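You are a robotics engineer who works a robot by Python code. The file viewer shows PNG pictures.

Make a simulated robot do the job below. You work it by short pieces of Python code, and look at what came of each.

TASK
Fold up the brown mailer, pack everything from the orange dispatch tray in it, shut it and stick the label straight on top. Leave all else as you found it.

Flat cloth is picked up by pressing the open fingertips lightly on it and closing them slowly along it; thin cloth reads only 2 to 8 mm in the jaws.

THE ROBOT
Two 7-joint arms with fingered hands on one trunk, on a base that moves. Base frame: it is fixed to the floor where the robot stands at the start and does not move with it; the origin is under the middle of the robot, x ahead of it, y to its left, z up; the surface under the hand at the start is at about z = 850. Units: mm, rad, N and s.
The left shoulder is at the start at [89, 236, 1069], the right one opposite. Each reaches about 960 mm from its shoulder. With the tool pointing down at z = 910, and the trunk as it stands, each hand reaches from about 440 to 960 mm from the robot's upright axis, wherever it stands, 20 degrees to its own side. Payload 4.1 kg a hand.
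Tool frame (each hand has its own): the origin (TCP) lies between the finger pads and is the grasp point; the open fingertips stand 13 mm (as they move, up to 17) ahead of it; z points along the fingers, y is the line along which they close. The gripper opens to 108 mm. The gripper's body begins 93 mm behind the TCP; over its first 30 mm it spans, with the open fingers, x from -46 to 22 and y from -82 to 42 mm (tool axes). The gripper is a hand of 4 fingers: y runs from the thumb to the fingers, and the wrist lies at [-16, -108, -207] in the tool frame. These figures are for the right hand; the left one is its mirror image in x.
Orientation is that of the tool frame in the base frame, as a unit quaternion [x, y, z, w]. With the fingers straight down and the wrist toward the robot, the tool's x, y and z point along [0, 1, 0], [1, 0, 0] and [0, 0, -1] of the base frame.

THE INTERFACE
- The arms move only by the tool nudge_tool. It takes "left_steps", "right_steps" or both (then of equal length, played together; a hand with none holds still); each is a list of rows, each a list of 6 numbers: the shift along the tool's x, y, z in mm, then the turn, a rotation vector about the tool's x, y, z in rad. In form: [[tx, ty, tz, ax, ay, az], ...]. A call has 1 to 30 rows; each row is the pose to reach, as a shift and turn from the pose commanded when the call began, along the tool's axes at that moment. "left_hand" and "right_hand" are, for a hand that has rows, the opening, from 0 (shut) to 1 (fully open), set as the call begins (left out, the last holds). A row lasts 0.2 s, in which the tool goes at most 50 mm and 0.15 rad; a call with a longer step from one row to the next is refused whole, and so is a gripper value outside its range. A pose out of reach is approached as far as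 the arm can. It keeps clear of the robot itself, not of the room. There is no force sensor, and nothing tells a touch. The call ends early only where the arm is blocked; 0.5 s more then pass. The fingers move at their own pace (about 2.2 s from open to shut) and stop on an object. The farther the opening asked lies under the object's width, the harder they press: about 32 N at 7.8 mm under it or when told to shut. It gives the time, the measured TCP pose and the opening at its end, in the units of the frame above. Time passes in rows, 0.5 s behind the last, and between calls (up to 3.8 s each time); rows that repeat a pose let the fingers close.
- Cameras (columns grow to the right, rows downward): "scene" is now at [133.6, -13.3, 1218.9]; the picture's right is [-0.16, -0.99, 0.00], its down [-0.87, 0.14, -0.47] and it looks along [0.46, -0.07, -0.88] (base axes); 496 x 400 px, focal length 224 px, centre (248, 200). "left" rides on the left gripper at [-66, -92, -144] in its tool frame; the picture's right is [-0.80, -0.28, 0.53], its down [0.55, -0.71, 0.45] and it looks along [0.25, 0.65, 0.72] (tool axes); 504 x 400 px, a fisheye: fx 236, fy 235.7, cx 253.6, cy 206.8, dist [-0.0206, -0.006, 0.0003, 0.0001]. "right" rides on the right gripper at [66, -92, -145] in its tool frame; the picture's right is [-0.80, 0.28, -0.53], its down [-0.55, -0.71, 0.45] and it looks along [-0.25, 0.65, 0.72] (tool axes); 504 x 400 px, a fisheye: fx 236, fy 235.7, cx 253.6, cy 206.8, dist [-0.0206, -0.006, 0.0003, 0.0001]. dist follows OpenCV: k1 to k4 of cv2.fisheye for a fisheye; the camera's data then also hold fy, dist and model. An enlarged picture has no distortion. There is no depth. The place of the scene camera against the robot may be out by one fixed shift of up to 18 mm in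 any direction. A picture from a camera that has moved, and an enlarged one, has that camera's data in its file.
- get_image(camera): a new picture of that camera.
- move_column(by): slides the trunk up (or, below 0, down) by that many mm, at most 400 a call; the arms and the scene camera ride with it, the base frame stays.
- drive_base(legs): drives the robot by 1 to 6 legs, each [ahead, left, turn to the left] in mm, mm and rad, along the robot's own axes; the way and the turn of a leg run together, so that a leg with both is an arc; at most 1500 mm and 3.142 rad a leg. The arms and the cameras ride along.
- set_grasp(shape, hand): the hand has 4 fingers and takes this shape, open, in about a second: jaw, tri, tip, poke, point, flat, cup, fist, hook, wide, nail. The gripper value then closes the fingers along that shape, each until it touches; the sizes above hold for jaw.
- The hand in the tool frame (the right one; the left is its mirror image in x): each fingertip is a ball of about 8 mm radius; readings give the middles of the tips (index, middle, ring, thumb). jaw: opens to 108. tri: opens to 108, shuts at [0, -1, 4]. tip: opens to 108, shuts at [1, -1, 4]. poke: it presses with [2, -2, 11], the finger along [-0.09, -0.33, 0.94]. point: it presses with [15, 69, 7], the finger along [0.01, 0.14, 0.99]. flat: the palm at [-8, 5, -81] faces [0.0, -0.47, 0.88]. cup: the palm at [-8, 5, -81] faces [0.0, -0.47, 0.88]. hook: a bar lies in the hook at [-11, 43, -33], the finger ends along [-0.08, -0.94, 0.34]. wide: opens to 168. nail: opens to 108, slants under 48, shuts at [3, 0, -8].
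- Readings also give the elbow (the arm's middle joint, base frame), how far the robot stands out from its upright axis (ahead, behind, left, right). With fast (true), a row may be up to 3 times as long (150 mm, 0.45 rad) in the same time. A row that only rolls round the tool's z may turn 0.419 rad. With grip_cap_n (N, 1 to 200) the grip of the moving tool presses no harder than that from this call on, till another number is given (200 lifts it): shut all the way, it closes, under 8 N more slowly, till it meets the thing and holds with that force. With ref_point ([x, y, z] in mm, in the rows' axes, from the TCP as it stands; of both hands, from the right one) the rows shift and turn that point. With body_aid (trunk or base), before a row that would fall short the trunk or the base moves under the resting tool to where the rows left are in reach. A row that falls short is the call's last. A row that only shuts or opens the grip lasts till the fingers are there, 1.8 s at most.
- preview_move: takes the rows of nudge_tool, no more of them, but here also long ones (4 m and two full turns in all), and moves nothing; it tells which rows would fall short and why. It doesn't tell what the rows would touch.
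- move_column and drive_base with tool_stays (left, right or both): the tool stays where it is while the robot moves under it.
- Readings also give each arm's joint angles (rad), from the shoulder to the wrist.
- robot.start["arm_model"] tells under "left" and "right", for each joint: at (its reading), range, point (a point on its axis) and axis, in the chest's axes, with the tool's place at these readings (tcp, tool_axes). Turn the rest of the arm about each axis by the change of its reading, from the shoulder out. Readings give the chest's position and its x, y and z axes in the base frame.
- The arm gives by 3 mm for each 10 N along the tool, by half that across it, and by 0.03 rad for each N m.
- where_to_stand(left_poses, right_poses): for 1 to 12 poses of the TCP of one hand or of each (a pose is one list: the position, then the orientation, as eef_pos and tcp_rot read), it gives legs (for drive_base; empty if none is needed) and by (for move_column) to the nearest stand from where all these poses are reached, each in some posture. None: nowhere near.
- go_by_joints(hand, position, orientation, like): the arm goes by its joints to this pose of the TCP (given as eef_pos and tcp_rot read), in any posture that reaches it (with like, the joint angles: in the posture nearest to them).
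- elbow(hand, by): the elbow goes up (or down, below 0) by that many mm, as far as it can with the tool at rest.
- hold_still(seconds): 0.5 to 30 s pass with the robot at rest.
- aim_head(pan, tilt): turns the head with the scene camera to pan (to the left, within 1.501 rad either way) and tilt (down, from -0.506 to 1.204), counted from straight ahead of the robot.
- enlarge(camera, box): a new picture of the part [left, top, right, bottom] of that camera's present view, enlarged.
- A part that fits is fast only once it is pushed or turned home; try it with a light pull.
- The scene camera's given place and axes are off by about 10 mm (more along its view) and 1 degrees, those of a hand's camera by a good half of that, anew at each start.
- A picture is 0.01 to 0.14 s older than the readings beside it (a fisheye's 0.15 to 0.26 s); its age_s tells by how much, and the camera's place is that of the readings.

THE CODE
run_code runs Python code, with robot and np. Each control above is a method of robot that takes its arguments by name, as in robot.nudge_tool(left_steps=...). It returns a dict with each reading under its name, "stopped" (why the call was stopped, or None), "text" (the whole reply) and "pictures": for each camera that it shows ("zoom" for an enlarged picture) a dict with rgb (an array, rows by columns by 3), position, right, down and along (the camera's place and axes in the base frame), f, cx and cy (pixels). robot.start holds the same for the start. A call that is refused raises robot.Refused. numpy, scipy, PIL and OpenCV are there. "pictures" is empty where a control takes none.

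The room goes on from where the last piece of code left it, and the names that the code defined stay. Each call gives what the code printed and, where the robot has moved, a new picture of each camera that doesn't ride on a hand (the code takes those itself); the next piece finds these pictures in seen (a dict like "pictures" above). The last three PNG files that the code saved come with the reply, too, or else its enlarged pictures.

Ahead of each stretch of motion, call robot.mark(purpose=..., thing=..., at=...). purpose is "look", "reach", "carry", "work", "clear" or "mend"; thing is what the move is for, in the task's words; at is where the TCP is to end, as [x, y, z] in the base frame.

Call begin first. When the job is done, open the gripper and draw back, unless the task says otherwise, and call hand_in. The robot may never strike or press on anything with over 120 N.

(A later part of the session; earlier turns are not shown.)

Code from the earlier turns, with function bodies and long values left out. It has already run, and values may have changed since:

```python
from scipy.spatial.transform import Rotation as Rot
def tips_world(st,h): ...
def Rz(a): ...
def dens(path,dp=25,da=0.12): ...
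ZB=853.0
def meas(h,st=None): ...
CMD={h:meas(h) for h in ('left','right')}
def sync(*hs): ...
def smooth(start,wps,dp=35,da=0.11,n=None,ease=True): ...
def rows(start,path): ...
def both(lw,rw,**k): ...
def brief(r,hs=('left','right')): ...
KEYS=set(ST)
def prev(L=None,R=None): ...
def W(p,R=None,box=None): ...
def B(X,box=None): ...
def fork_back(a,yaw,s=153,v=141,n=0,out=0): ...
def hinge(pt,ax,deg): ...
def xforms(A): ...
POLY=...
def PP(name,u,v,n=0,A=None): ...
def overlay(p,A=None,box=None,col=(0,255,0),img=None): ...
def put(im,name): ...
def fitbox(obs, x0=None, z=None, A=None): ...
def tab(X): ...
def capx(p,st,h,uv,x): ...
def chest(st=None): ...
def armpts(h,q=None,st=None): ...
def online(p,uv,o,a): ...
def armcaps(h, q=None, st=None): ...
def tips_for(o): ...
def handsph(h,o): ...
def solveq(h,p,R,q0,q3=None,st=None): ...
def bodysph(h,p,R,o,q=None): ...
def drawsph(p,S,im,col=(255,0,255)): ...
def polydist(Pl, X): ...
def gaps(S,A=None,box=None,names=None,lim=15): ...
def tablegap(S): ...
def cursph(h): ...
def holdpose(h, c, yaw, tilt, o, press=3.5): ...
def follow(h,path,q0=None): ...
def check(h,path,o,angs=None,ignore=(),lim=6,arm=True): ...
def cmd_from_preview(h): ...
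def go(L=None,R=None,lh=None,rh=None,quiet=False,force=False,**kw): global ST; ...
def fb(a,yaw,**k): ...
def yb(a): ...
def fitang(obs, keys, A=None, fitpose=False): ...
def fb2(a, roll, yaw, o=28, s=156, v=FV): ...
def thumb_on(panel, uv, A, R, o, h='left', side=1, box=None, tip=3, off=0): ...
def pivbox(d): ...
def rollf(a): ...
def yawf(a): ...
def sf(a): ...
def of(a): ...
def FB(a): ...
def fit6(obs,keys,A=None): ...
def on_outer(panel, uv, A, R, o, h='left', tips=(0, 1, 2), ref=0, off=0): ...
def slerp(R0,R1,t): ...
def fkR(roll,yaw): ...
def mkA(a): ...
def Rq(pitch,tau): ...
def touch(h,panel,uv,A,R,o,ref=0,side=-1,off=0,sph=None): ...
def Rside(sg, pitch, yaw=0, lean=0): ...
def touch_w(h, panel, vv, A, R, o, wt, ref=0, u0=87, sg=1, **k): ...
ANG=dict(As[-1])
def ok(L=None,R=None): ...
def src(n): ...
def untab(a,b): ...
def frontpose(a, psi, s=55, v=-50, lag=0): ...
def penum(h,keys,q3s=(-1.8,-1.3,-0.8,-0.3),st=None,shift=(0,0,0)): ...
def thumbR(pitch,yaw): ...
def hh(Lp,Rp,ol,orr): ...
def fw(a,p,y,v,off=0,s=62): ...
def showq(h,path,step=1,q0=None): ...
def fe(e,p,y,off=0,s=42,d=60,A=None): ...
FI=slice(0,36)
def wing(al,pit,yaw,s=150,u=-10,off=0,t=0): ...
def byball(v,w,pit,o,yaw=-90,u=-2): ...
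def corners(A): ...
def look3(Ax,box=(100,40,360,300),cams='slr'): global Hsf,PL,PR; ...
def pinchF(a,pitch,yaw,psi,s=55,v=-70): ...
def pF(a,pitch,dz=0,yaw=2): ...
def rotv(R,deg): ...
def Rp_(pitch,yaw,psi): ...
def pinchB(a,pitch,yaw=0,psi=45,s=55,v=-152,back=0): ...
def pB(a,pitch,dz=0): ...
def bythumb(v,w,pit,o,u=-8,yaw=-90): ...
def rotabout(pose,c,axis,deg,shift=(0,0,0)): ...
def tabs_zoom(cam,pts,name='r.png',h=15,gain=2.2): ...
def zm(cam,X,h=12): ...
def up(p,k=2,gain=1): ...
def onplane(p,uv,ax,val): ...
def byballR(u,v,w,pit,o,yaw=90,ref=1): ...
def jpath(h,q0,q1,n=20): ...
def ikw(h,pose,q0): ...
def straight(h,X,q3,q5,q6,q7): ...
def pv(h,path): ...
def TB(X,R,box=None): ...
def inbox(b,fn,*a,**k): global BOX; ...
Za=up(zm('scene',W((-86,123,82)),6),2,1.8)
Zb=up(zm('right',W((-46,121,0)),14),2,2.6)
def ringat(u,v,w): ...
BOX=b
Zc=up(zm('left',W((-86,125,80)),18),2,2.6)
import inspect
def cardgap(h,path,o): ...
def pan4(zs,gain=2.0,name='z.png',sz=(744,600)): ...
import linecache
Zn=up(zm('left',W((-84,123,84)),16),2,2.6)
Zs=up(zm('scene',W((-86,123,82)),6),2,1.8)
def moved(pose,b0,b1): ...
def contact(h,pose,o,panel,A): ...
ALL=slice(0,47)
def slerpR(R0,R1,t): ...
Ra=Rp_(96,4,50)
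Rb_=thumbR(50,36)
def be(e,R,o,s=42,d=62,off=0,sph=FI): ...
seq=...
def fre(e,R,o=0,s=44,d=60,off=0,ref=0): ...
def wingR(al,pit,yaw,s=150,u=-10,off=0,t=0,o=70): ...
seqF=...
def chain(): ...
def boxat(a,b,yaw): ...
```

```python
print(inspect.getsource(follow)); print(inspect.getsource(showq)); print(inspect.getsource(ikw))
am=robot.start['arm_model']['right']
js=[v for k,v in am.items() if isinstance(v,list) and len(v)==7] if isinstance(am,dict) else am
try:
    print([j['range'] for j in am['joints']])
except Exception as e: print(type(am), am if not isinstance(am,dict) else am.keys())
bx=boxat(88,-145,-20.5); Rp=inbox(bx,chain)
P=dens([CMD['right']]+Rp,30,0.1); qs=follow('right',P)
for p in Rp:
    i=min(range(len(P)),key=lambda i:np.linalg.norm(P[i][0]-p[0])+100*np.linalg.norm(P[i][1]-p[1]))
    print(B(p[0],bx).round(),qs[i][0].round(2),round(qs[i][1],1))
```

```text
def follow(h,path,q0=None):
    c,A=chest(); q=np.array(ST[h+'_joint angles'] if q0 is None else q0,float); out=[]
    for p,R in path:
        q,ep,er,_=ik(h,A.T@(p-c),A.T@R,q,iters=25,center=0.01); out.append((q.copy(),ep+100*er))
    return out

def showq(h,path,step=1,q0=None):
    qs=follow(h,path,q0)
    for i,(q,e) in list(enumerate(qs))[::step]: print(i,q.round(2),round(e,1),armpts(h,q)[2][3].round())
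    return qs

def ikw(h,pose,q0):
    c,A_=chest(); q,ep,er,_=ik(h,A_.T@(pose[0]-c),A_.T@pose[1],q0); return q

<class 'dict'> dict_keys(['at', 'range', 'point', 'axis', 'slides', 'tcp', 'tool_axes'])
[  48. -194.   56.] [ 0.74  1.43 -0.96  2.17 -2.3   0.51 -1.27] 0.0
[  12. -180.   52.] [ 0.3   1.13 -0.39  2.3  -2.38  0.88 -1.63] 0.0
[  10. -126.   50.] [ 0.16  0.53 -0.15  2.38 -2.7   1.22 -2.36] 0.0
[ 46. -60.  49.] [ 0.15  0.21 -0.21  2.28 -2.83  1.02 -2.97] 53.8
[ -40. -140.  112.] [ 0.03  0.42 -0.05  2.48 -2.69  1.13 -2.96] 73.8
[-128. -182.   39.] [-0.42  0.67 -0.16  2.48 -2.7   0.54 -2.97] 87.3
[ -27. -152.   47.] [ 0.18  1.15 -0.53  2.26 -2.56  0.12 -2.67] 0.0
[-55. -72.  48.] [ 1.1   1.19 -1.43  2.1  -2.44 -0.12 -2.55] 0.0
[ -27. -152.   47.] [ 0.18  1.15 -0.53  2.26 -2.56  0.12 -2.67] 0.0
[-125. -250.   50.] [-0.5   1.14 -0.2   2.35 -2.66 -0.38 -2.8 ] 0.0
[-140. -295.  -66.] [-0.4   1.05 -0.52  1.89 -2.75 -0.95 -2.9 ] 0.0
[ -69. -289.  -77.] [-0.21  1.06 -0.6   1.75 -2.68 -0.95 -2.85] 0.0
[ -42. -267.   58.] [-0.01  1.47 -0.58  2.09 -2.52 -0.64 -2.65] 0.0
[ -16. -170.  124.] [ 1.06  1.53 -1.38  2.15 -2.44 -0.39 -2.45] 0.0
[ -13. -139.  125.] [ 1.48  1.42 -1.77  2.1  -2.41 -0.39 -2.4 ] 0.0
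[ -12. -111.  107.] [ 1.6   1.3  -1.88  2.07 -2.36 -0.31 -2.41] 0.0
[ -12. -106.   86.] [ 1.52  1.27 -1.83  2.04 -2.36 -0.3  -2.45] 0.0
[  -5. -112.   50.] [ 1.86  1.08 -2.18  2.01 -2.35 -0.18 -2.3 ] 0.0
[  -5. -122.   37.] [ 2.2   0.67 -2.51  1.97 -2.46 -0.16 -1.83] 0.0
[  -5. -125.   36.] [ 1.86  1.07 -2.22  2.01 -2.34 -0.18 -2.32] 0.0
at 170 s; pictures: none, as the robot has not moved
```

```python
RNG=np.array(am['range']); print(RNG.round(2).T); print(np.array(robot.start['arm_model']['left']['range']).round(2).T)
def TR(p,h,r=0): return thumbR(p,h)@Rz(r)
def margin(q,h='right'):
    R_=np.array(robot.start['arm_model'][h]['range']); return float(np.minimum(q-R_[:,0],R_[:,1]-q).min())
BOX0=BOX; bx=boxat(88,-145,-20.5); BOX=bx
q0=follow('right',dens([CMD['right'],be(0,Ra,100,42,68),be(82,Ra,40,42,60)],30,0.1))[-1][0]; P0=be(82,Ra,40,42,60)
res=[]
for hd in (25,35,45,55,65):
  for p in (45,55,65):
    for r in (30,50,70,90):
        R=TR(p,hd,r); A=dict(ANG,eBR=164)
        P=be(164,R,0,48,66,sph=ALL); c=contact('right',P,0,'eBR',A)
        q,e=follow('right',dens([P0,P],30,0.12),q0)[-1]
        g=gaps(bodysph('right',*P,0,q),A,lim=10); g.pop('eBR',None)
        if e<1 and not g: res.append((hd,p,r,c,round(margin(q),2),q.round(1).tolist()))
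for r in res: print(r)
BOX=BOX0
```

```text
[[-1.15 -0.4  -2.57  0.03 -2.86 -2.01 -3.  ]
 [ 2.97  2.57  2.57  2.51  2.86  2.01  3.  ]]
[[-1.15 -0.4  -2.57  0.03 -2.86 -2.01 -3.  ]
 [ 2.97  2.57  2.57  2.51  2.86  2.01  3.  ]]
(25, 45, 70, (0, array([ 148., -200.]), -0.0), 0.34, [2.0, 0.3, -2.1, 1.9, -2.1, 1.7, 0.4])
(25, 45, 90, (0, array([ 149., -193.]), 0.0), 0.41, [1.9, 0.4, -2.0, 1.8, -2.0, 1.6, 0.5])
(25, 55, 30, (2, array([ 160., -202.]), 0.0), 0.38, [2.0, 0.4, -2.1, 2.1, -2.5, 1.6, -0.2])
(25, 55, 50, (2, array([ 162., -194.]), -0.0), 0.36, [1.9, 0.4, -2.0, 2.0, -2.2, 1.6, -0.0])
(25, 55, 70, (0, array([ 146., -200.]), -0.0), 0.4, [1.9, 0.4, -2.0, 1.9, -2.0, 1.6, 0.1])
(25, 55, 90, (0, array([ 147., -194.]), 0.0), 0.45, [1.9, 0.4, -2.0, 1.8, -1.8, 1.6, 0.3])
(25, 65, 30, (2, array([ 158., -202.]), 0.0), 0.43, [1.9, 0.5, -2.0, 2.1, -2.4, 1.5, -0.5])
(25, 65, 50, (2, array([ 159., -194.]), 0.0), 0.43, [1.9, 0.5, -1.9, 2.0, -2.2, 1.6, -0.3])
(25, 65, 70, (2, array([ 159., -186.]), -0.0), 0.45, [1.9, 0.4, -1.9, 1.8, -1.9, 1.6, -0.1])
(25, 65, 90, (0, array([ 144., -194.]), 0.0), 0.46, [1.9, 0.5, -1.9, 1.7, -1.7, 1.6, 0.1])
(35, 45, 70, (0, array([ 148., -202.]), -0.0), 0.35, [1.9, 0.4, -2.1, 2.0, -2.3, 1.7, 0.3])
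(35, 45, 90, (0, array([ 149., -196.]), 0.0), 0.41, [1.9, 0.4, -2.0, 2.0, -2.1, 1.6, 0.4])
(35, 55, 30, (14, array([ 155., -185.]), -0.0), 0.21, [1.9, 0.4, -2.1, 2.2, -2.7, 1.6, -0.3])
(35, 55, 50, (2, array([ 162., -196.]), -0.0), 0.4, [1.9, 0.4, -2.0, 2.1, -2.4, 1.6, -0.1])
(35, 55, 70, (2, array([ 161., -187.]), -0.0), 0.41, [1.9, 0.5, -2.0, 2.0, -2.2, 1.6, 0.1])
(35, 55, 90, (0, array([ 147., -196.]), -0.0), 0.45, [1.9, 0.5, -1.9, 1.9, -2.0, 1.6, 0.2])
(35, 65, 50, (2, array([ 159., -197.]), -0.0), 0.45, [1.8, 0.6, -1.9, 2.1, -2.3, 1.6, -0.4])
(35, 65, 70, (2, array([ 159., -188.]), 0.0), 0.45, [1.9, 0.5, -1.9, 1.9, -2.1, 1.6, -0.2])
(35, 65, 90, (0, array([ 144., -197.]), 0.0), 0.46, [1.9, 0.5, -1.9, 1.8, -1.9, 1.6, -0.0])
(45, 45, 70, (2, array([ 162., -187.]), 0.0), 0.37, [1.9, 0.4, -2.1, 2.1, -2.5, 1.6, 0.2])
(45, 45, 90, (0, array([ 149., -198.]), -0.0), 0.45, [1.9, 0.5, -1.9, 2.1, -2.3, 1.6, 0.3])
(45, 55, 50, (2, array([ 161., -198.]), 0.0), 0.24, [1.9, 0.6, -2.0, 2.2, -2.6, 1.6, -0.2])
(45, 55, 70, (2, array([ 161., -190.]), -0.0), 0.41, [1.8, 0.6, -1.9, 2.1, -2.4, 1.6, -0.1])
(45, 55, 90, (2, array([ 159., -181.]), -0.0), 0.45, [1.8, 0.6, -1.8, 2.0, -2.2, 1.6, 0.1])
(45, 65, 90, (2, array([ 157., -183.]), 0.0), 0.46, [1.8, 0.6, -1.8, 1.9, -2.0, 1.5, -0.1])
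(55, 45, 70, (2, array([ 162., -189.]), -0.0), 0.17, [1.9, 0.6, -2.1, 2.2, -2.7, 1.6, 0.1])
(55, 45, 90, (2, array([ 160., -181.]), 0.0), 0.35, [1.7, 0.7, -1.8, 2.2, -2.5, 1.6, 0.1])
at 170 s; pictures: none, as the robot has not moved
```

```python
def mkchain(Rend,RF0,RFm,dend=58):
    Rp=[be(0,Ra,100,42,68)]+[be(e,slerpR(Ra,Rend,t),o,s,d) for e,t,o,s,d in (seq[4],seq[8],(164,1,0,48,dend))]
    Rp+=[W((-30,-140,115),slerpR(Rend,RF0,0.5)),fre(0,RF0,0,40,50),fre(84,RFm,0,44,52),fre(164,thumbR(50,90),0,47,65),fre(84,thumbR(42,75),0,44,52)]
    Rp+=[W((-125,-250,50),thumbR(28,66)),W((-140,-295,-66),thumbR(18,64)),wingR(0,18,64,u=-52,off=7),wingR(45,30,74,u=-25),wingR(90,42,84,u=-3,s=154)]
    Rp+=[byballR(-2,-104,151,48,70,89),byballR(-2,-73,129,54,70,90),byballR(-2,-77,102,54,50,90),W((-5,-112,50),thumbR(72,90)),W((-5,-122,37),thumbR(95,90)),W((-5,-125,36),thumbR(74,90))]
    return Rp
for bxp in [(88,-145,-20.5),(85,-141,-19)]:
  bx=boxat(*bxp)
  for Rend,nm in ((TR(55,40,40),'55,40,40'),(TR(52,38,55),'52,38,55'),(TR(48,38,70),'48,38,70')):
    for RF0,n2 in ((TR(50,62,25),'50,62,25'),(TR(50,62,45),'50,62,45'),(TR(46,70,10),'46,70,10')):
        Rp=inbox(bx,mkchain,Rend,RF0,slerpR(RF0,thumbR(50,90),0.5))
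        print(bxp,nm,n2,pv('right',Rp)[:130])
```

```text
(88, -145, -20.5) 55,40,40 50,62,25 right hand would fall short: row 5, 6, 7, 8, 9, 10, 11, 12, 13, 14, 15, 16, 17, 18, 19, 20 (row 5: joint 4 at its end (1 is at the
(88, -145, -20.5) 55,40,40 50,62,45 right hand would fall short: row 5, 6, 7, 8, 9, 10, 11, 12, 13, 14, 15, 16, 17, 18, 19, 20 (row 5: joint 4 at its end (1 is at the
(88, -145, -20.5) 55,40,40 46,70,10 right hand would fall short: row 5, 6, 7, 8, 9, 10, 11, 12, 13, 14, 15, 16, 17, 18, 19, 20 (row 5: joint 3, 4, 5 at its end (1 is 
(88, -145, -20.5) 52,38,55 50,62,25 right hand would fall short: row 5, 6, 7, 8, 9, 10, 11, 12, 13, 14, 15, 16, 17, 18, 19, 20 (row 5: joint 4 at its end (1 is at the
(88, -145, -20.5) 52,38,55 50,62,45 right hand would fall short: row 5, 6, 7, 8, 9, 10, 11, 12, 13, 14, 15, 16, 17, 18, 19, 20 (row 5: joint 4 at its end (1 is at the
(88, -145, -20.5) 52,38,55 46,70,10 right hand would fall short: row 5, 6, 7, 8, 9, 10, 11, 12, 13, 14, 15, 16, 17, 18, 19, 20 (row 5: the arm would meet the robot's 
(88, -145, -20.5) 48,38,70 50,62,25 right hand would fall short: row 5, 6, 7, 8, 9, 10, 11, 12, 13, 14, 15, 16, 17, 18, 19, 20 (row 5: the arm would meet the robot's 
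(88, -145, -20.5) 48,38,70 50,62,45 right hand would fall short: row 5, 6, 7, 8, 9, 10, 11, 12, 13, 14, 15, 16, 17, 18, 19, 20 (row 5: joint 4 at its end (1 is at the
(88, -145, -20.5) 48,38,70 46,70,10 right hand would fall short: row 5, 6, 7, 8, 9, 10, 11, 12, 13, 14, 15, 16, 17, 18, 19, 20 (row 5: the arm would meet the robot's 
(85, -141, -19) 55,40,40 50,62,25 right hand would fall short: row 5, 6, 7, 8, 9, 10, 11, 12, 13, 14, 15, 16, 17, 18, 19, 20 (row 5: joint 4 at its end (1 is at the
(85, -141, -19) 55,40,40 50,62,45 right hand would fall short: row 5, 6, 7, 8, 9, 10, 11, 12, 13, 14, 15, 16, 17, 18, 19, 20 (row 5: joint 4 at its end (1 is at the
(85, -141, -19) 55,40,40 46,70,10 right hand would fall short: row 5, 6, 7, 8, 9, 10, 11, 12, 13, 14, 15, 16, 17, 18, 19, 20 (row 5: joint 3, 4, 5 at its end (1 is 
(85, -141, -19) 52,38,55 50,62,25 right hand would fall short: row 5, 6, 7, 8, 9, 10, 11, 12, 13, 14, 15, 16, 17, 18, 19, 20 (row 5: joint 4 at its end (1 is at the
(85, -141, -19) 52,38,55 50,62,45 right hand would fall short: row 5, 6, 7, 8, 9, 10, 11, 12, 13, 14, 15, 16, 17, 18, 19, 20 (row 5: joint 4 at its end (1 is at the
(85, -141, -19) 52,38,55 46,70,10 right hand would fall short: row 5, 6, 7, 8, 9, 10, 11, 12, 13, 14, 15, 16, 17, 18, 19, 20 (row 5: joint 4 at its end (1 is at the
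(85, -141, -19) 48,38,70 50,62,25 right hand would fall short: row 5, 6, 7, 8, 9, 10, 11, 12, 13, 14, 15, 16, 17, 18, 19, 20 (row 5: joint 4 at its end (1 is at the
(85, -141, -19) 48,38,70 50,62,45 right hand would fall short: row 5, 6, 7, 8, 9, 10, 11, 12, 13, 14, 15, 16, 17, 18, 19, 20 (row 5: joint 4 at its end (1 is at the
(85, -141, -19) 48,38,70 46,70,10 right hand would fall short: row 5, 6, 7, 8, 9, 10, 11, 12, 13, 14, 15, 16, 17, 18, 19, 20 (row 5: the arm would meet the robot's
at 170 s; pictures: scene
```

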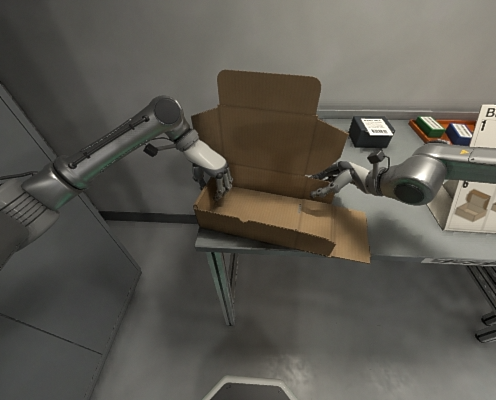

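```python
def mkchain(Rend,Rtr,RF0,RFm,dend=58):
    Rp=[be(0,Ra,100,42,68)]+[be(e,slerpR(Ra,Rend,t),o,s,d) for e,t,o,s,d in (seq[4],seq[8],(164,1,0,48,dend))]
    Rp+=[W((-30,-150,112),Rtr),fre(0,RF0,0,40,50),fre(84,RFm,0,44,52),fre(164,thumbR(50,90),0,47,65),fre(84,thumbR(42,80),0,44,52)]
    Rp+=[W((-120,-260,50),thumbR(28,72)),W((-140,-295,-66),thumbR(18,66)),wingR(0,18,66,u=-52,off=7),wingR(45,30,76,u=-25),wingR(90,42,84,u=-3,s=154)]
    Rp+=[byballR(-2,-104,151,48,70,89),byballR(-2,-73,129,54,70,90),byballR(-2,-77,102,54,50,90),W((-5,-112,50),thumbR(72,90)),W((-5,-122,37),thumbR(95,90)),W((-5,-125,36),thumbR(74,90))]
    return Rp
bx=boxat(86,-143,-19.5)
for dx in (0,60,120):
  sh=np.array([dx,0,0.])
  print('dx',dx,'L',pv('left',[(moved(CMD['left'],BOX,bx)[0]+sh,moved(CMD['left'],BOX,bx)[1])])[:100])
  for Rend,nm in ((TR(52,45,55),'52,45,55'),):
    for RF0,n2 in ((TR(46,85,80),'46,85,80'),(TR(46,80,45),'46,80,45'),(TR(46,72,20),'46,72,20')):
        Rp=inbox(bx,mkchain,Rend,slerpR(Rend,RF0,0.8),RF0,slerpR(RF0,thumbR(50,90),0.5))
        print(nm,n2,pv('right',[(p+sh,R) for p,R in Rp])[:170])
```

```text
dx 0 L every row is in reach
52,45,55 46,85,80 right hand would fall short: row 5, 6, 7, 8, 9, 10, 11, 12, 13, 14, 15, 16, 17, 18, 19, 20 (row 5: joint 4 at its end (1 is at the shoulder); short by 52.0 mm and 0.157 r
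52,45,55 46,80,45 right hand would fall short: row 5, 6, 7, 8, 9, 10, 11, 12, 13, 14, 15, 16, 17, 18, 19, 20 (row 5: joint 3, 5 at its end (1 is at the shoulder); short by 68.0 mm and 0.33
52,45,55 46,72,20 right hand would fall short: row 5, 6, 7, 8, 9, 10, 11, 12, 13, 14, 15, 16, 17, 18, 19, 20 (row 5: joint 3, 5 at its end (1 is at the shoulder); short by 74.0 mm and 0.48
dx 60 L every row is in reach
52,45,55 46,85,80 right hand would fall short: row 6 (row 6: joint 4 at its end (1 is at the shoulder); short by 60.0 mm and 0.035 rad; another posture of the arm reaches the last pose; wi
52,45,55 46,80,45 right hand would fall short: row 5, 6, 7, 8, 9, 10, 11, 12, 13, 14, 15, 16, 17, 18, 19, 20 (row 5: joint 3, 5 at its end (1 is at the shoulder); short by 76.0 mm and 0.36
52,45,55 46,72,20 right hand would fall short: row 5, 6, 7, 8, 9, 10, 11, 12, 13, 14, 15, 16, 17, 18, 19, 20 (row 5: joint 3, 5 at its end (1 is at the shoulder); short by 83.0 mm and 0.54
dx 120 L every row is in reach
52,45,55 46,85,80 every row is in reach
52,45,55 46,80,45 right hand would fall short: row 5, 6, 7, 8, 9, 10, 11, 12, 13, 14, 15, 16, 17, 18, 19, 20 (row 5: joint 5 at its end (1 is at the shoulder); short by 85.0 mm and 0.401 r
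52,45,55 46,72,20 right hand would fall short: row 5, 6, 7, 8, 9, 10, 11, 12, 13, 14, 15, 16, 17, 18, 19, 20 (row 5: joint 3, 5 at its end (1 is at the shoulder); short by 86.0 mm and 0.57
at 170 s; pictures: scene
```

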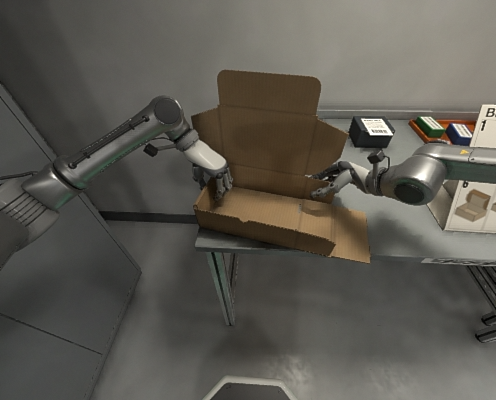

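```python
for dx,dy in ((150,0),(200,0),(170,60),(170,-60)):
  sh=np.array([dx,dy,0.])
  Lc=[moved(CMD['left'],BOX,bx),inbox(bx,lambda:W((0,100,140),thumbR(88,-90))),inbox(bx,lambda:W((45,-90,100),thumbR(84,-90)))]
  print('dx',dx,dy,'L',pv('left',[(p+sh,R) for p,R in [CMD['left']]+Lc])[:100])
  for Rend,nm in ((TR(52,45,55),'52,45,55'),):
    for RF0,n2 in ((TR(46,85,80),'46,85,80'),(TR(46,70,60),'46,70,60'),(TR(46,80,45),'46,80,45'),(TR(46,72,20),'46,72,20')):
        Rp=[CMD['right']]+inbox(bx,mkchain,Rend,slerpR(Rend,RF0,0.8),RF0,slerpR(RF0,thumbR(50,90),0.5))
        print('  ',nm,n2,pv('right',[(p+sh,R) for p,R in Rp])[:170])
```

```text
dx 150 0 L every row is in reach
   52,45,55 46,85,80 every row is in reach
   52,45,55 46,70,60 every row is in reach
   52,45,55 46,80,45 right hand would fall short: row 7 (row 7: joint 3, 7 at its end (1 is at the shoulder); short by 85.0 mm and 0.087 rad; another posture of the arm reaches the last pose;
   52,45,55 46,72,20 right hand would fall short: row 6, 7, 8 (row 6: joint 3, 7 at its end (1 is at the shoulder); short by 78.0 mm and 0.489 rad; another posture of the arm reaches the last
dx 200 0 L left hand would fall short: row 1, 2, 3, 4 (row 1: the arm is stretched; short by 42.0 mm and 0.0 ra
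   52,45,55 46,85,80 every row is in reach
   52,45,55 46,70,60 every row is in reach
   52,45,55 46,80,45 every row is in reach
   52,45,55 46,72,20 right hand would fall short: row 6, 7, 8, 9, 10, 11, 12, 13, 14, 15, 16, 17, 18, 19, 20, 21 (row 6: joint 5 at its end (1 is at the shoulder); short by 94.0 mm and 0.611 
dx 170 60 L left hand would fall short: row 1 (row 1: the arm is stretched; short by 12.0 mm and 0.0 rad; anothe
   52,45,55 46,85,80 every row is in reach
   52,45,55 46,70,60 every row is in reach
   52,45,55 46,80,45 right hand would fall short: row 7, 8 (row 7: joint 3, 7 at its end (1 is at the shoulder); short by 74.0 mm and 0.07 rad; another posture of the arm reaches the last pos
   52,45,55 46,72,20 right hand would fall short: row 6, 7, 8 (row 6: joint 3, 7 at its end (1 is at the shoulder); short by 55.0 mm and 0.349 rad; another posture of the arm reaches the last
dx 170 -60 L left hand would fall short: row 1, 2, 4 (row 1: the arm is stretched; short by 17.0 mm and 0.0 rad; 
   52,45,55 46,85,80 every row is in reach
   52,45,55 46,70,60 every row is in reach
   52,45,55 46,80,45 every row is in reach
   52,45,55 46,72,20 right hand would fall short: row 6, 7, 8, 9, 10, 11, 12, 13, 14, 15, 16, 17, 18, 19, 20, 21 (row 6: joint 5 at its end (1 is at the shoulder); short by 112.0 mm and 0.716
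at 170 s; pictures: scene
```

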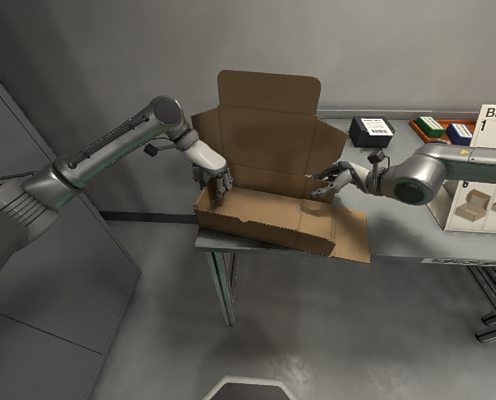

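```python
robot.mark(purpose='reach',thing='right ears of the mailer (step back to give the right arm room)',at=[float(x) for x in CMD['right'][0]])
r=robot.drive_base(legs=[[-145,-5,0]],tool_stays='both'); ST=r
print(r['stopped'],r['robot x, y, heading'],r['chest position']); brief(r)
print([l for l in r['text'].split('\n') if l.split(':')[0] not in KEYS])
print(B(tips_world(ST,'left')).round(1)); print(B(tips_world(ST,'right')).round(1))
look3(ANG,(150,60,370,260),cams='sr')
```

```text
None [-389.6, 114.7, -0.039] [-383.9, 109.7, 1158.0]
left tcp [370.8 216.  884.2] dev [ 1.6 -0.9  0.2] rot dev [-0.004  0.006  0.004] open 14.9 q [ 1.27  0.46 -0.74  0.79  1.67 -1.62 -1.33] elb [  83.  389. 1100.]
right tcp [378.9 -65.2 906. ] dev [-0.1  1.4 -1.1] rot dev [ 0.002 -0.003  0.002] open 46.5 q [ 1.08  0.96 -1.25  1.24 -1.15  0.39 -2.5 ] elb [ -32. -384. 1098.]
[]
[[  2.1 107.4  25.9]
 [ 19.2 105.8  26.8]
 [ 36.5 105.2  29.9]
 [ 11.4 140.2  27.8]]
[[ 121.9 -137.    52.3]
 [ 119.8 -148.1   38.7]
 [ 121.5 -161.4   27.1]
 [  60.6 -148.9   53.1]]
at 174 s; pictures: scene, s.png, r.png
```

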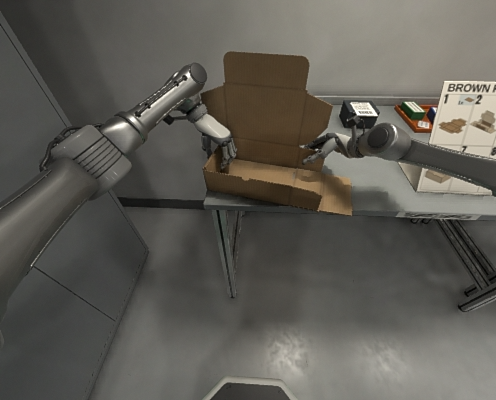

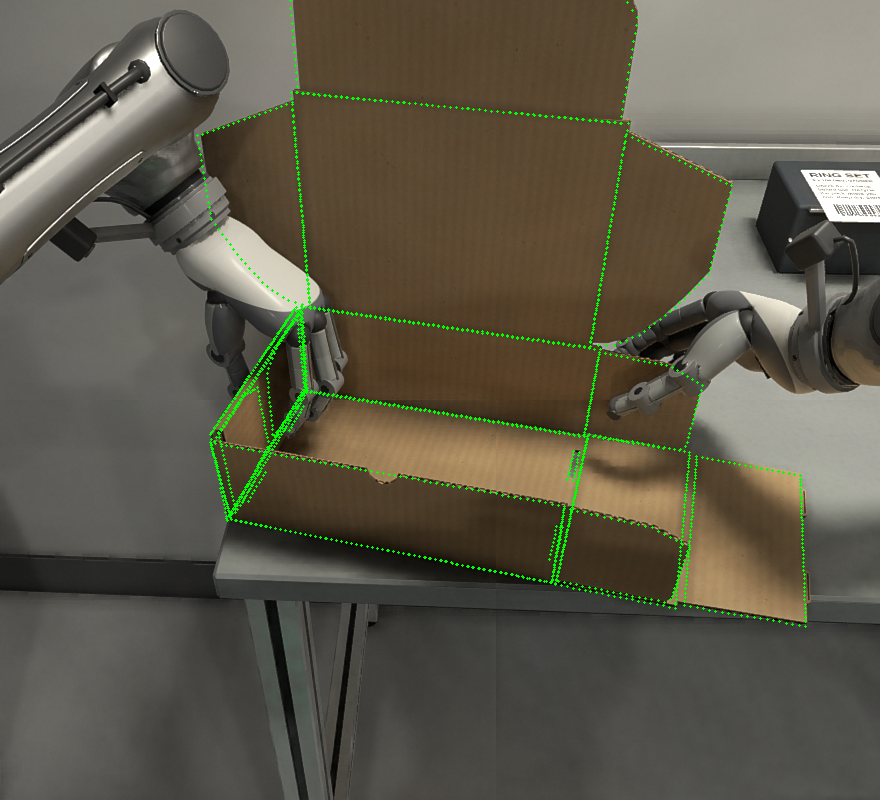

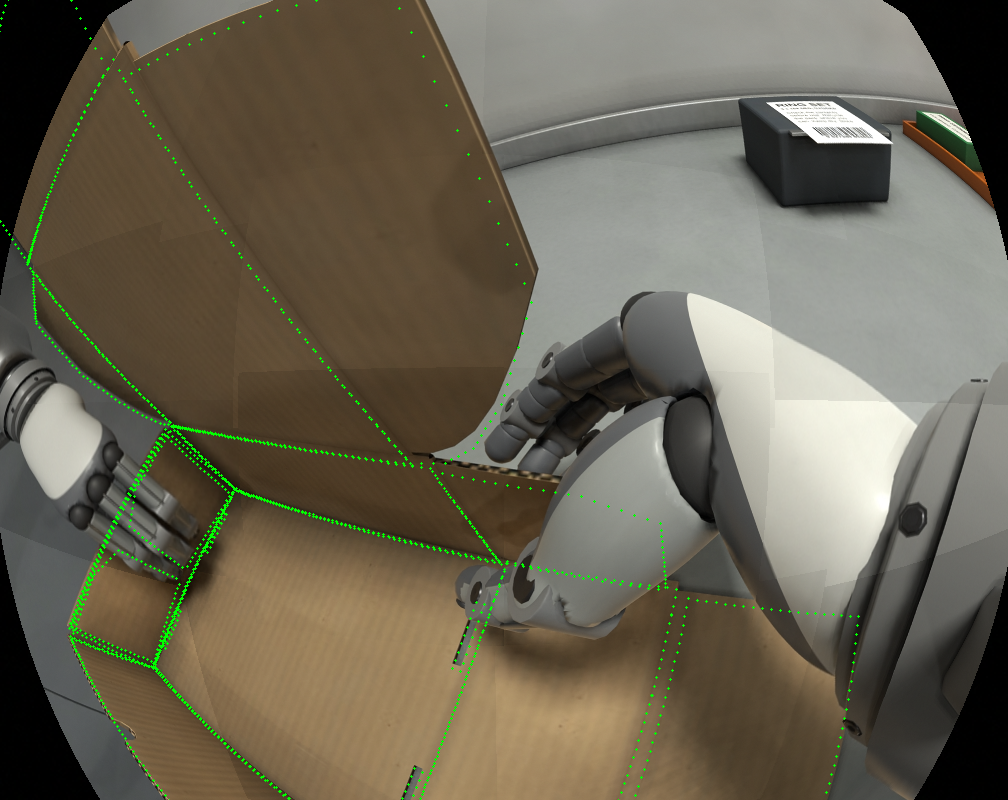

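```python
z1=zm('right',W([-46,121,3]),h=16); z4=zm('right',W([50,121,3]),h=16); pan4([z1,z4],2.0,'z.png')
Rend=TR(52,45,55); RF0=TR(48,66,60)
def backsweep(emax=164):
    S_=[(0,0,42,68),(12,0.03,42,68),(27,0.08,42,67),(42,0.15,42,66),(57,0.23,42,64),(72,0.32,42,62),(87,0.43,43,60),(102,0.55,44,58),(116,0.67,45,56),(129,0.78,46,56),(141,0.88,47,56),(151,0.95,48,57),(159,0.99,48,58),(emax,1,48,58)]
    return [(e,be(e,slerpR(Ra,Rend,t),46,s,d)) for e,t,s,d in S_]
BOX0=BOX; BOX=bx
for e,P in backsweep():
    A=dict(ANG,eBR=e); S=bodysph('right',*P,46)
    print(e,B(P[0]).round(),contact('right',P,46,'eBR',A),gaps(S,A,lim=14),'thumb',gaps(S[36:47],A,names=['eBR'],lim=40))
Rp=[P for e,P in backsweep()][::3]+mkchain(Rend,slerpR(Rend,RF0,0.8),RF0,slerpR(RF0,thumbR(50,90),0.5))[3:]
BOX=BOX0
print(len(Rp),pv('right',Rp)); print(pv('left',[moved(CMD['left'],BOX,bx)]))
```

```text
0 [  71. -192.   54.] (0, array([ 143., -181.]), 0.0) {'eBR': (0.0, 0)} thumb {}
12 [  59. -192.   54.] (0, array([ 143., -181.]), -0.0) {'eBR': (-0.0, 0)} thumb {'eBR': (37.4, 1)}
27 [  44. -189.   55.] (0, array([ 143., -181.]), -0.0) {'eBR': (-0.0, 0)} thumb {'eBR': (31.7, 1)}
42 [  30. -183.   55.] (0, array([ 143., -182.]), -0.0) {'eBR': (-0.0, 0)} thumb {'eBR': (27.2, 0)}
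57 [  18. -172.   55.] (0, array([ 142., -182.]), 0.0) {'eBR': (0.0, 0)} thumb {'eBR': (24.8, 0)}
72 [   8. -159.   54.] (0, array([ 142., -183.]), -0.0) {'eBR': (-0.0, 0)} thumb {'eBR': (25.6, 0)}
87 [   1. -144.   54.] (0, array([ 142., -185.]), 0.0) {'eBR': (0.0, 0)} thumb {'eBR': (28.9, 0)}
102 [  -1. -127.   53.] (0, array([ 143., -187.]), -0.0) {'eBR': (-0.0, 0)} thumb {'eBR': (33.4, 0)}
116 [   0. -110.   52.] (0, array([ 143., -188.]), -0.0) {'eBR': (-0.0, 0)} thumb {'eBR': (37.6, 0)}
129 [  4. -94.  51.] (0, array([ 144., -191.]), 0.0) {'eBR': (0.0, 0)} thumb {}
141 [ 11. -80.  50.] (0, array([ 144., -194.]), 0.0) {'eBR': (0.0, 0)} thumb {}
151 [ 19. -69.  49.] (0, array([ 145., -196.]), -0.0) {'front': (12.4, 59), 'eBR': (-0.0, 0)} thumb {}
159 [ 27. -62.  48.] (0, array([ 145., -198.]), -0.0) {'front': (11.5, 59), 'eFR': (13.5, 59), 'eBR': (-0.0, 0)} thumb {}
164 [ 33. -58.  47.] (0, array([ 144., -199.]), 0.0) {'front': (12.6, 59), 'eBR': (0.0, 0)} thumb {}
22 every row is in reach
every row is in reach
at 174 s; pictures: scene, z.png
```

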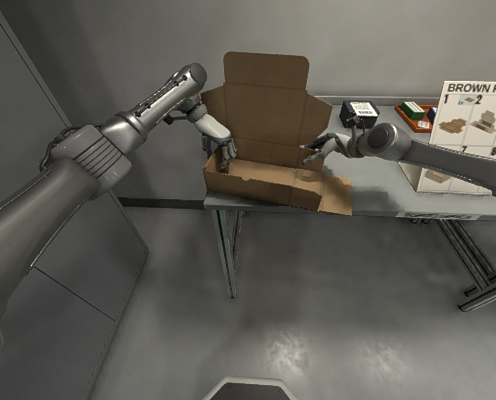

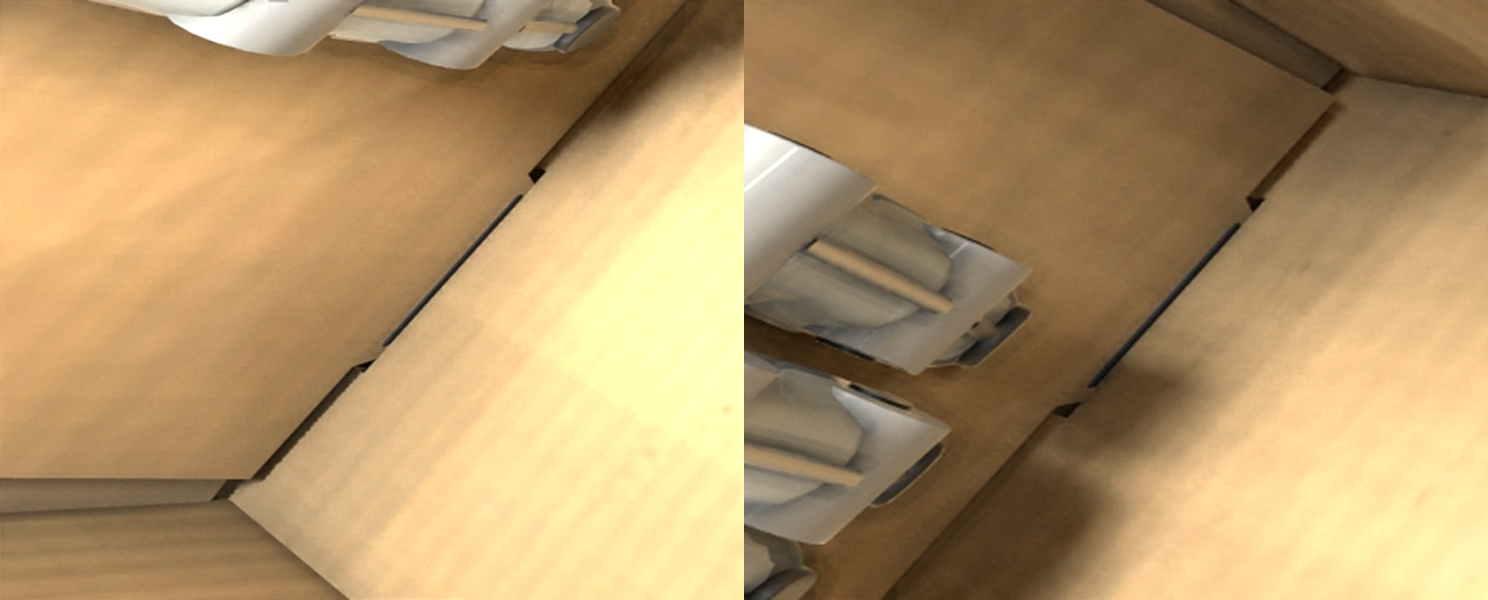

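```python
Za1,Za4=z1,z4
r=robot.hold_still(seconds=5); ST=r
z1=zm('right',W([-46,121,3]),h=16); z4=zm('right',W([50,121,3]),h=16); pan4([Za1,Za4,z1,z4],2.0,'z.png')
print(B(tips_world(ST,'left')).round(1))
```

```text
[[  2.4 107.4  25.9]
 [ 19.5 105.8  26.8]
 [ 36.7 105.2  29.9]
 [ 11.6 140.2  27.8]]
at 179 s; pictures: scene, z.png
```

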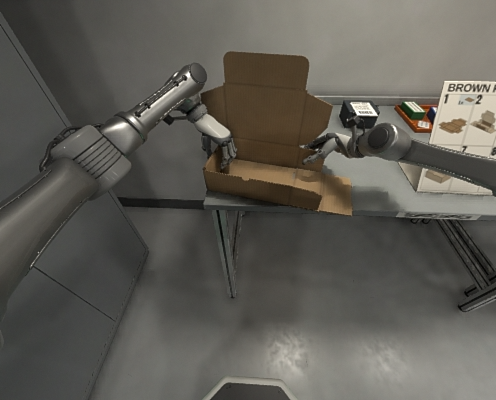

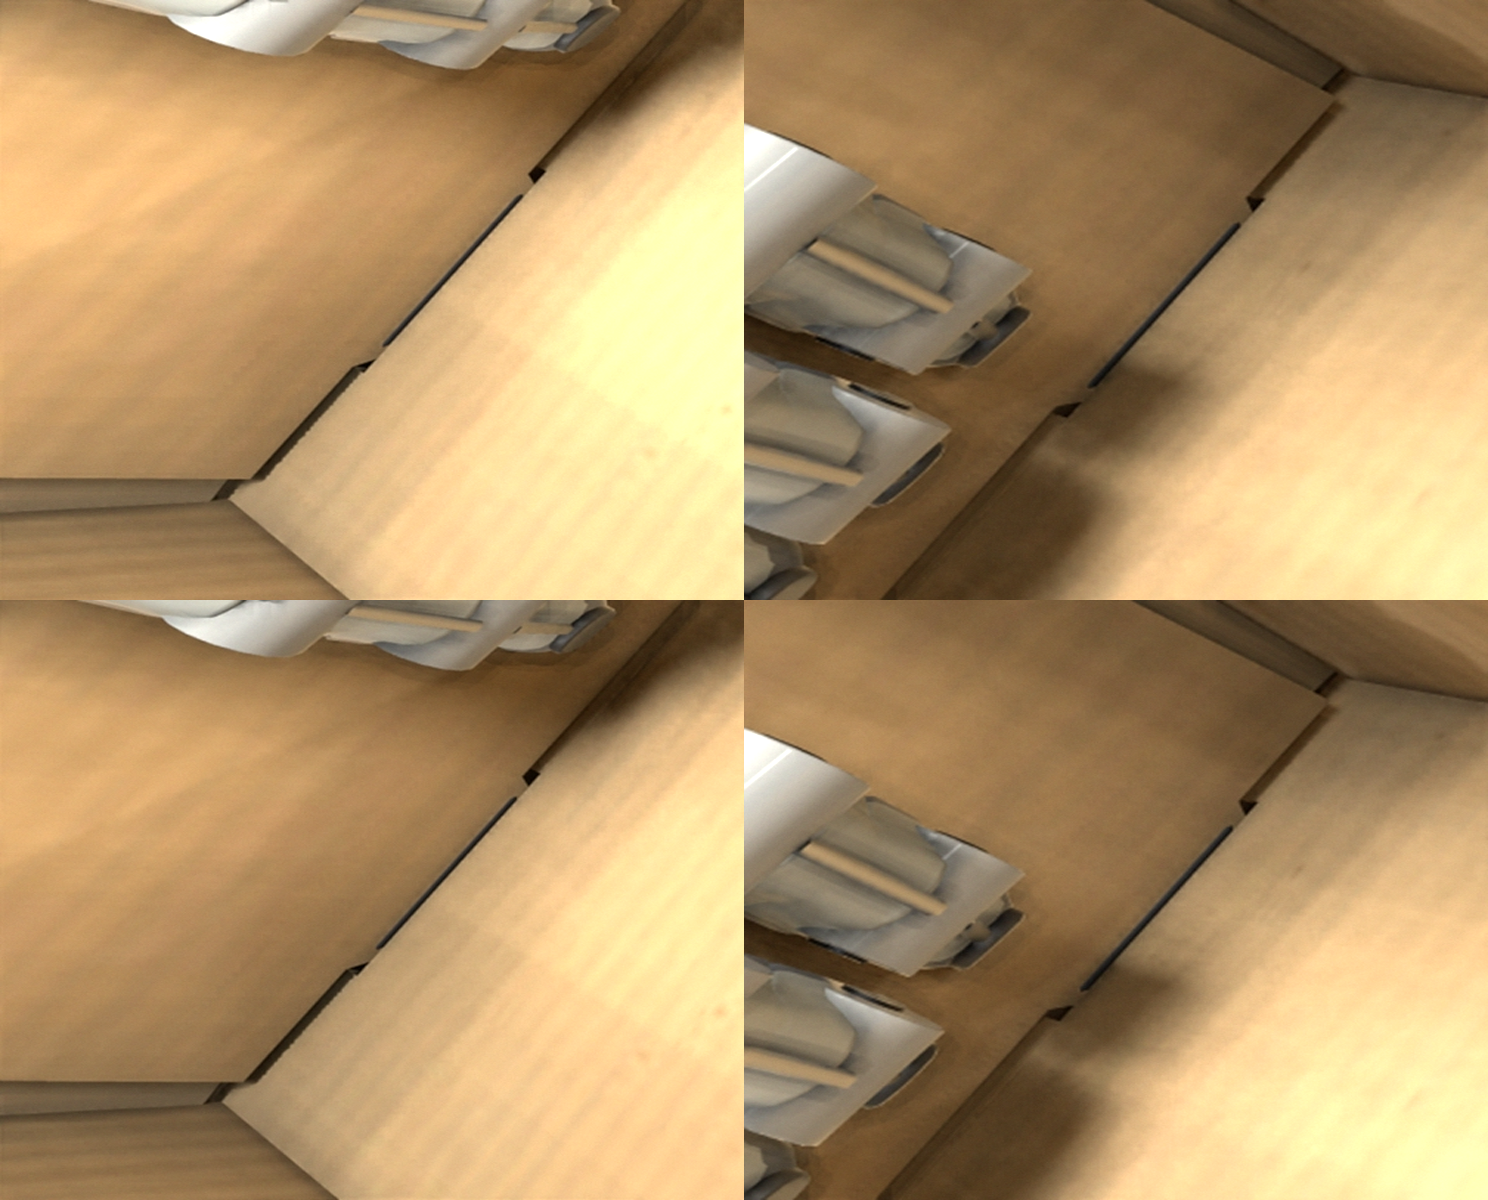

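```python
pL,RL=CMD['left']; pR,RR=CMD['right']; ub=Rz(BOX[1])@np.array([1,0,0.]); vb=Rz(BOX[1])@np.array([0,1,0.])
L0=(pL+vb*1.0,RL); R0=(pR-ub*20.5-vb*2,RR)
Lp=[L0]*4; Rp=[(pR-ub*20.5*t-vb*2*t,RR) for t in (0.2,0.55,0.85,1)]
for t in (0.12,0.35,0.65,0.88,1):
    b=[BOX[0]+(bx[0]-BOX[0])*t,BOX[1]+(bx[1]-BOX[1])*t]
    Lp.append(moved(L0,BOX,b)); Rp.append(moved(R0,BOX,b))
Rst=inbox(bx,be,0,Ra,46,42,68,off=2)
Ld=(Lp[-1][0]+[0,0,-4.5],Lp[-1][1])
tail=smooth(Rp[-1],[Rst],dp=20,n=3); Rp+=tail; Lp+=[(Lp[-1][0]+[0,0,-2],Lp[-1][1]),Ld,Ld]
print(ok(Lp,Rp),cardgap('right',Rp,46))
robot.mark(purpose='work',thing='brown mailer (draw it to the bench edge so its right wing overhangs)',at=[float(x) for x in Lp[-1][0]])
go(Lp,Rp,lh=0,grip_cap_n=200)
BOX=bx
look3(ANG,(150,60,370,260),cams='slr')
print(B(tips_world(ST,'left')).round(1)); print(B(tips_world(ST,'right')).round(1))
```

```text
OK [ 90.  94.  97.  99. 103. 110. 121. 130. 136. 131. 128. 125.]
t 181.7 chest z 1156.6
left tcp [352.6 213.7 884.6] dev [0.5 0.2 5.1] rot dev [-0.004  0.008  0.011] open 0.0 q [ 1.24  0.48 -0.73  0.9   1.68 -1.66 -1.33] elb [  76.  402. 1084.]
right tcp [ 307.7 -104.6  906.2] dev [ 1.3  1.1 -0.4] rot dev [ 0.008  0.002 -0.004] open 46.3 q [ 1.25  1.2  -1.57  1.57 -1.47  0.17 -2.  ] elb [ -72. -433. 1176.]
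[[  1.6 118.1  26.1]
 [ 18.7 117.4  27. ]
 [ 37.  117.2  31. ]
 [ 10.6 136.   27.6]]
[[ 103.1 -179.7   53.6]
 [ 103.1 -191.7   38.8]
 [ 104.3 -205.9   28.6]
 [  42.7 -192.5   52.5]]
at 182 s; pictures: scene, s.png, l.png, r.png
```

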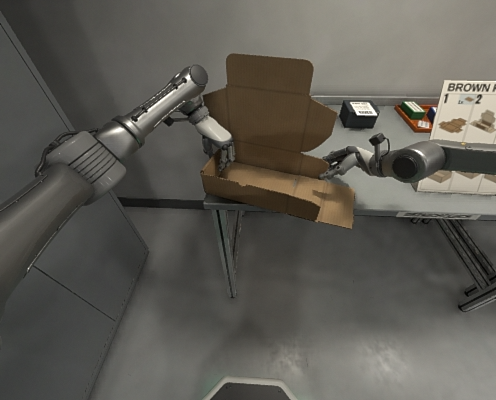

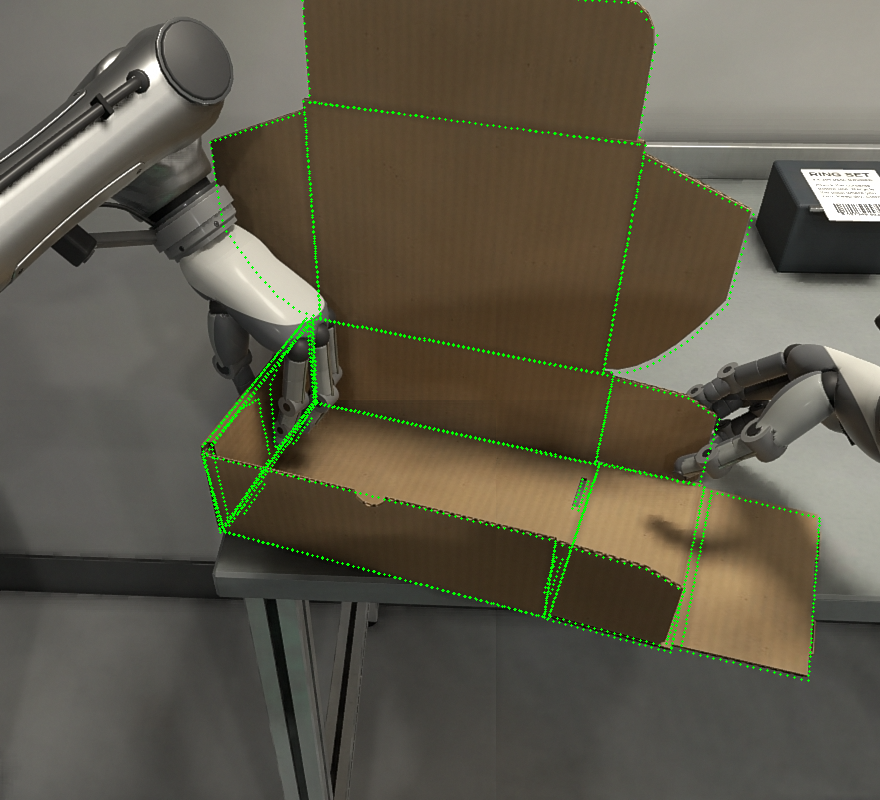

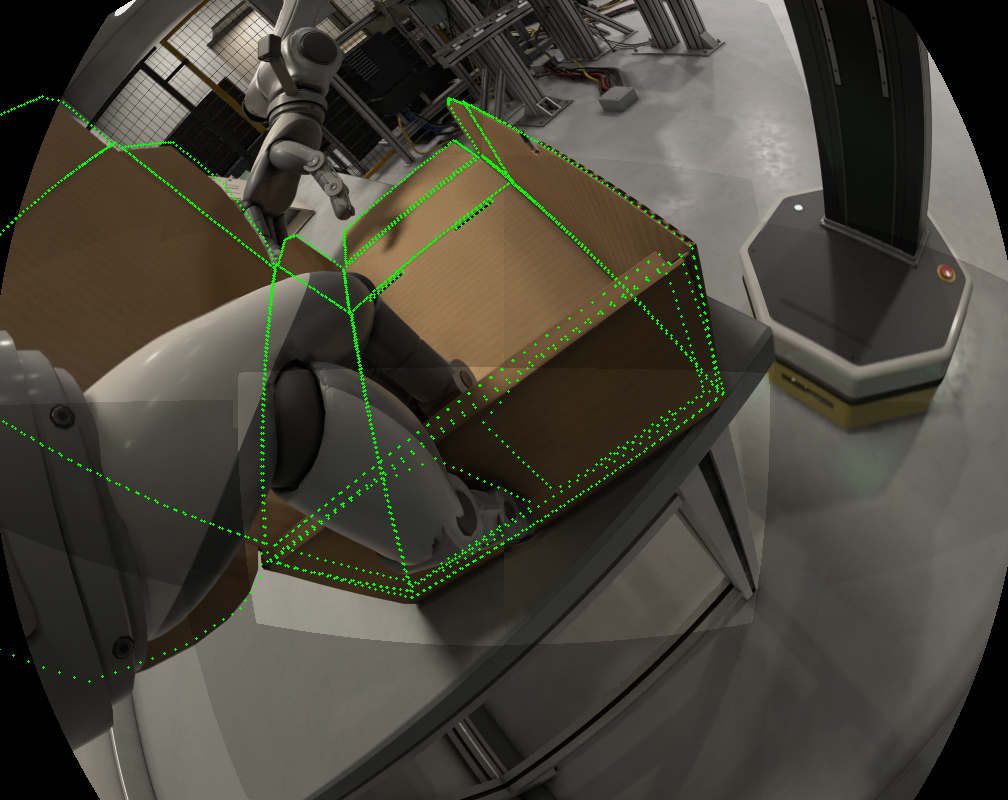

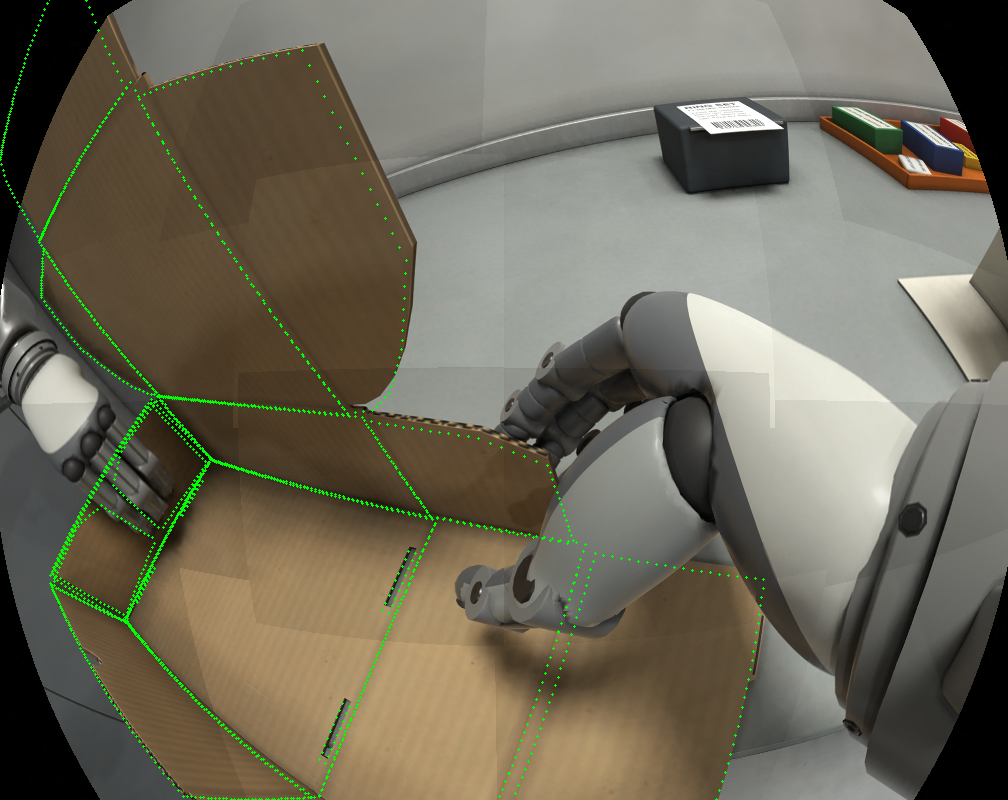

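```python
z1=zm('right',W([-46,121,3]),h=16); z4=zm('right',W([30,121,20]),h=22); z5=zm('scene',W([-10,121,45]),h=20); z7=zm('left',W([-84,124,82]),h=20)
pan4([z1,z4,z5,z7],2.0,'z.png'); print(ST['left_fingertips'])
```

```text
[[-7.4, 7.1, 5.5], [9.7, 6.9, 4.2], [27.9, 6.1, -0.3], [0.7, -11.2, 4.3]]
at 182 s; pictures: z.png
```

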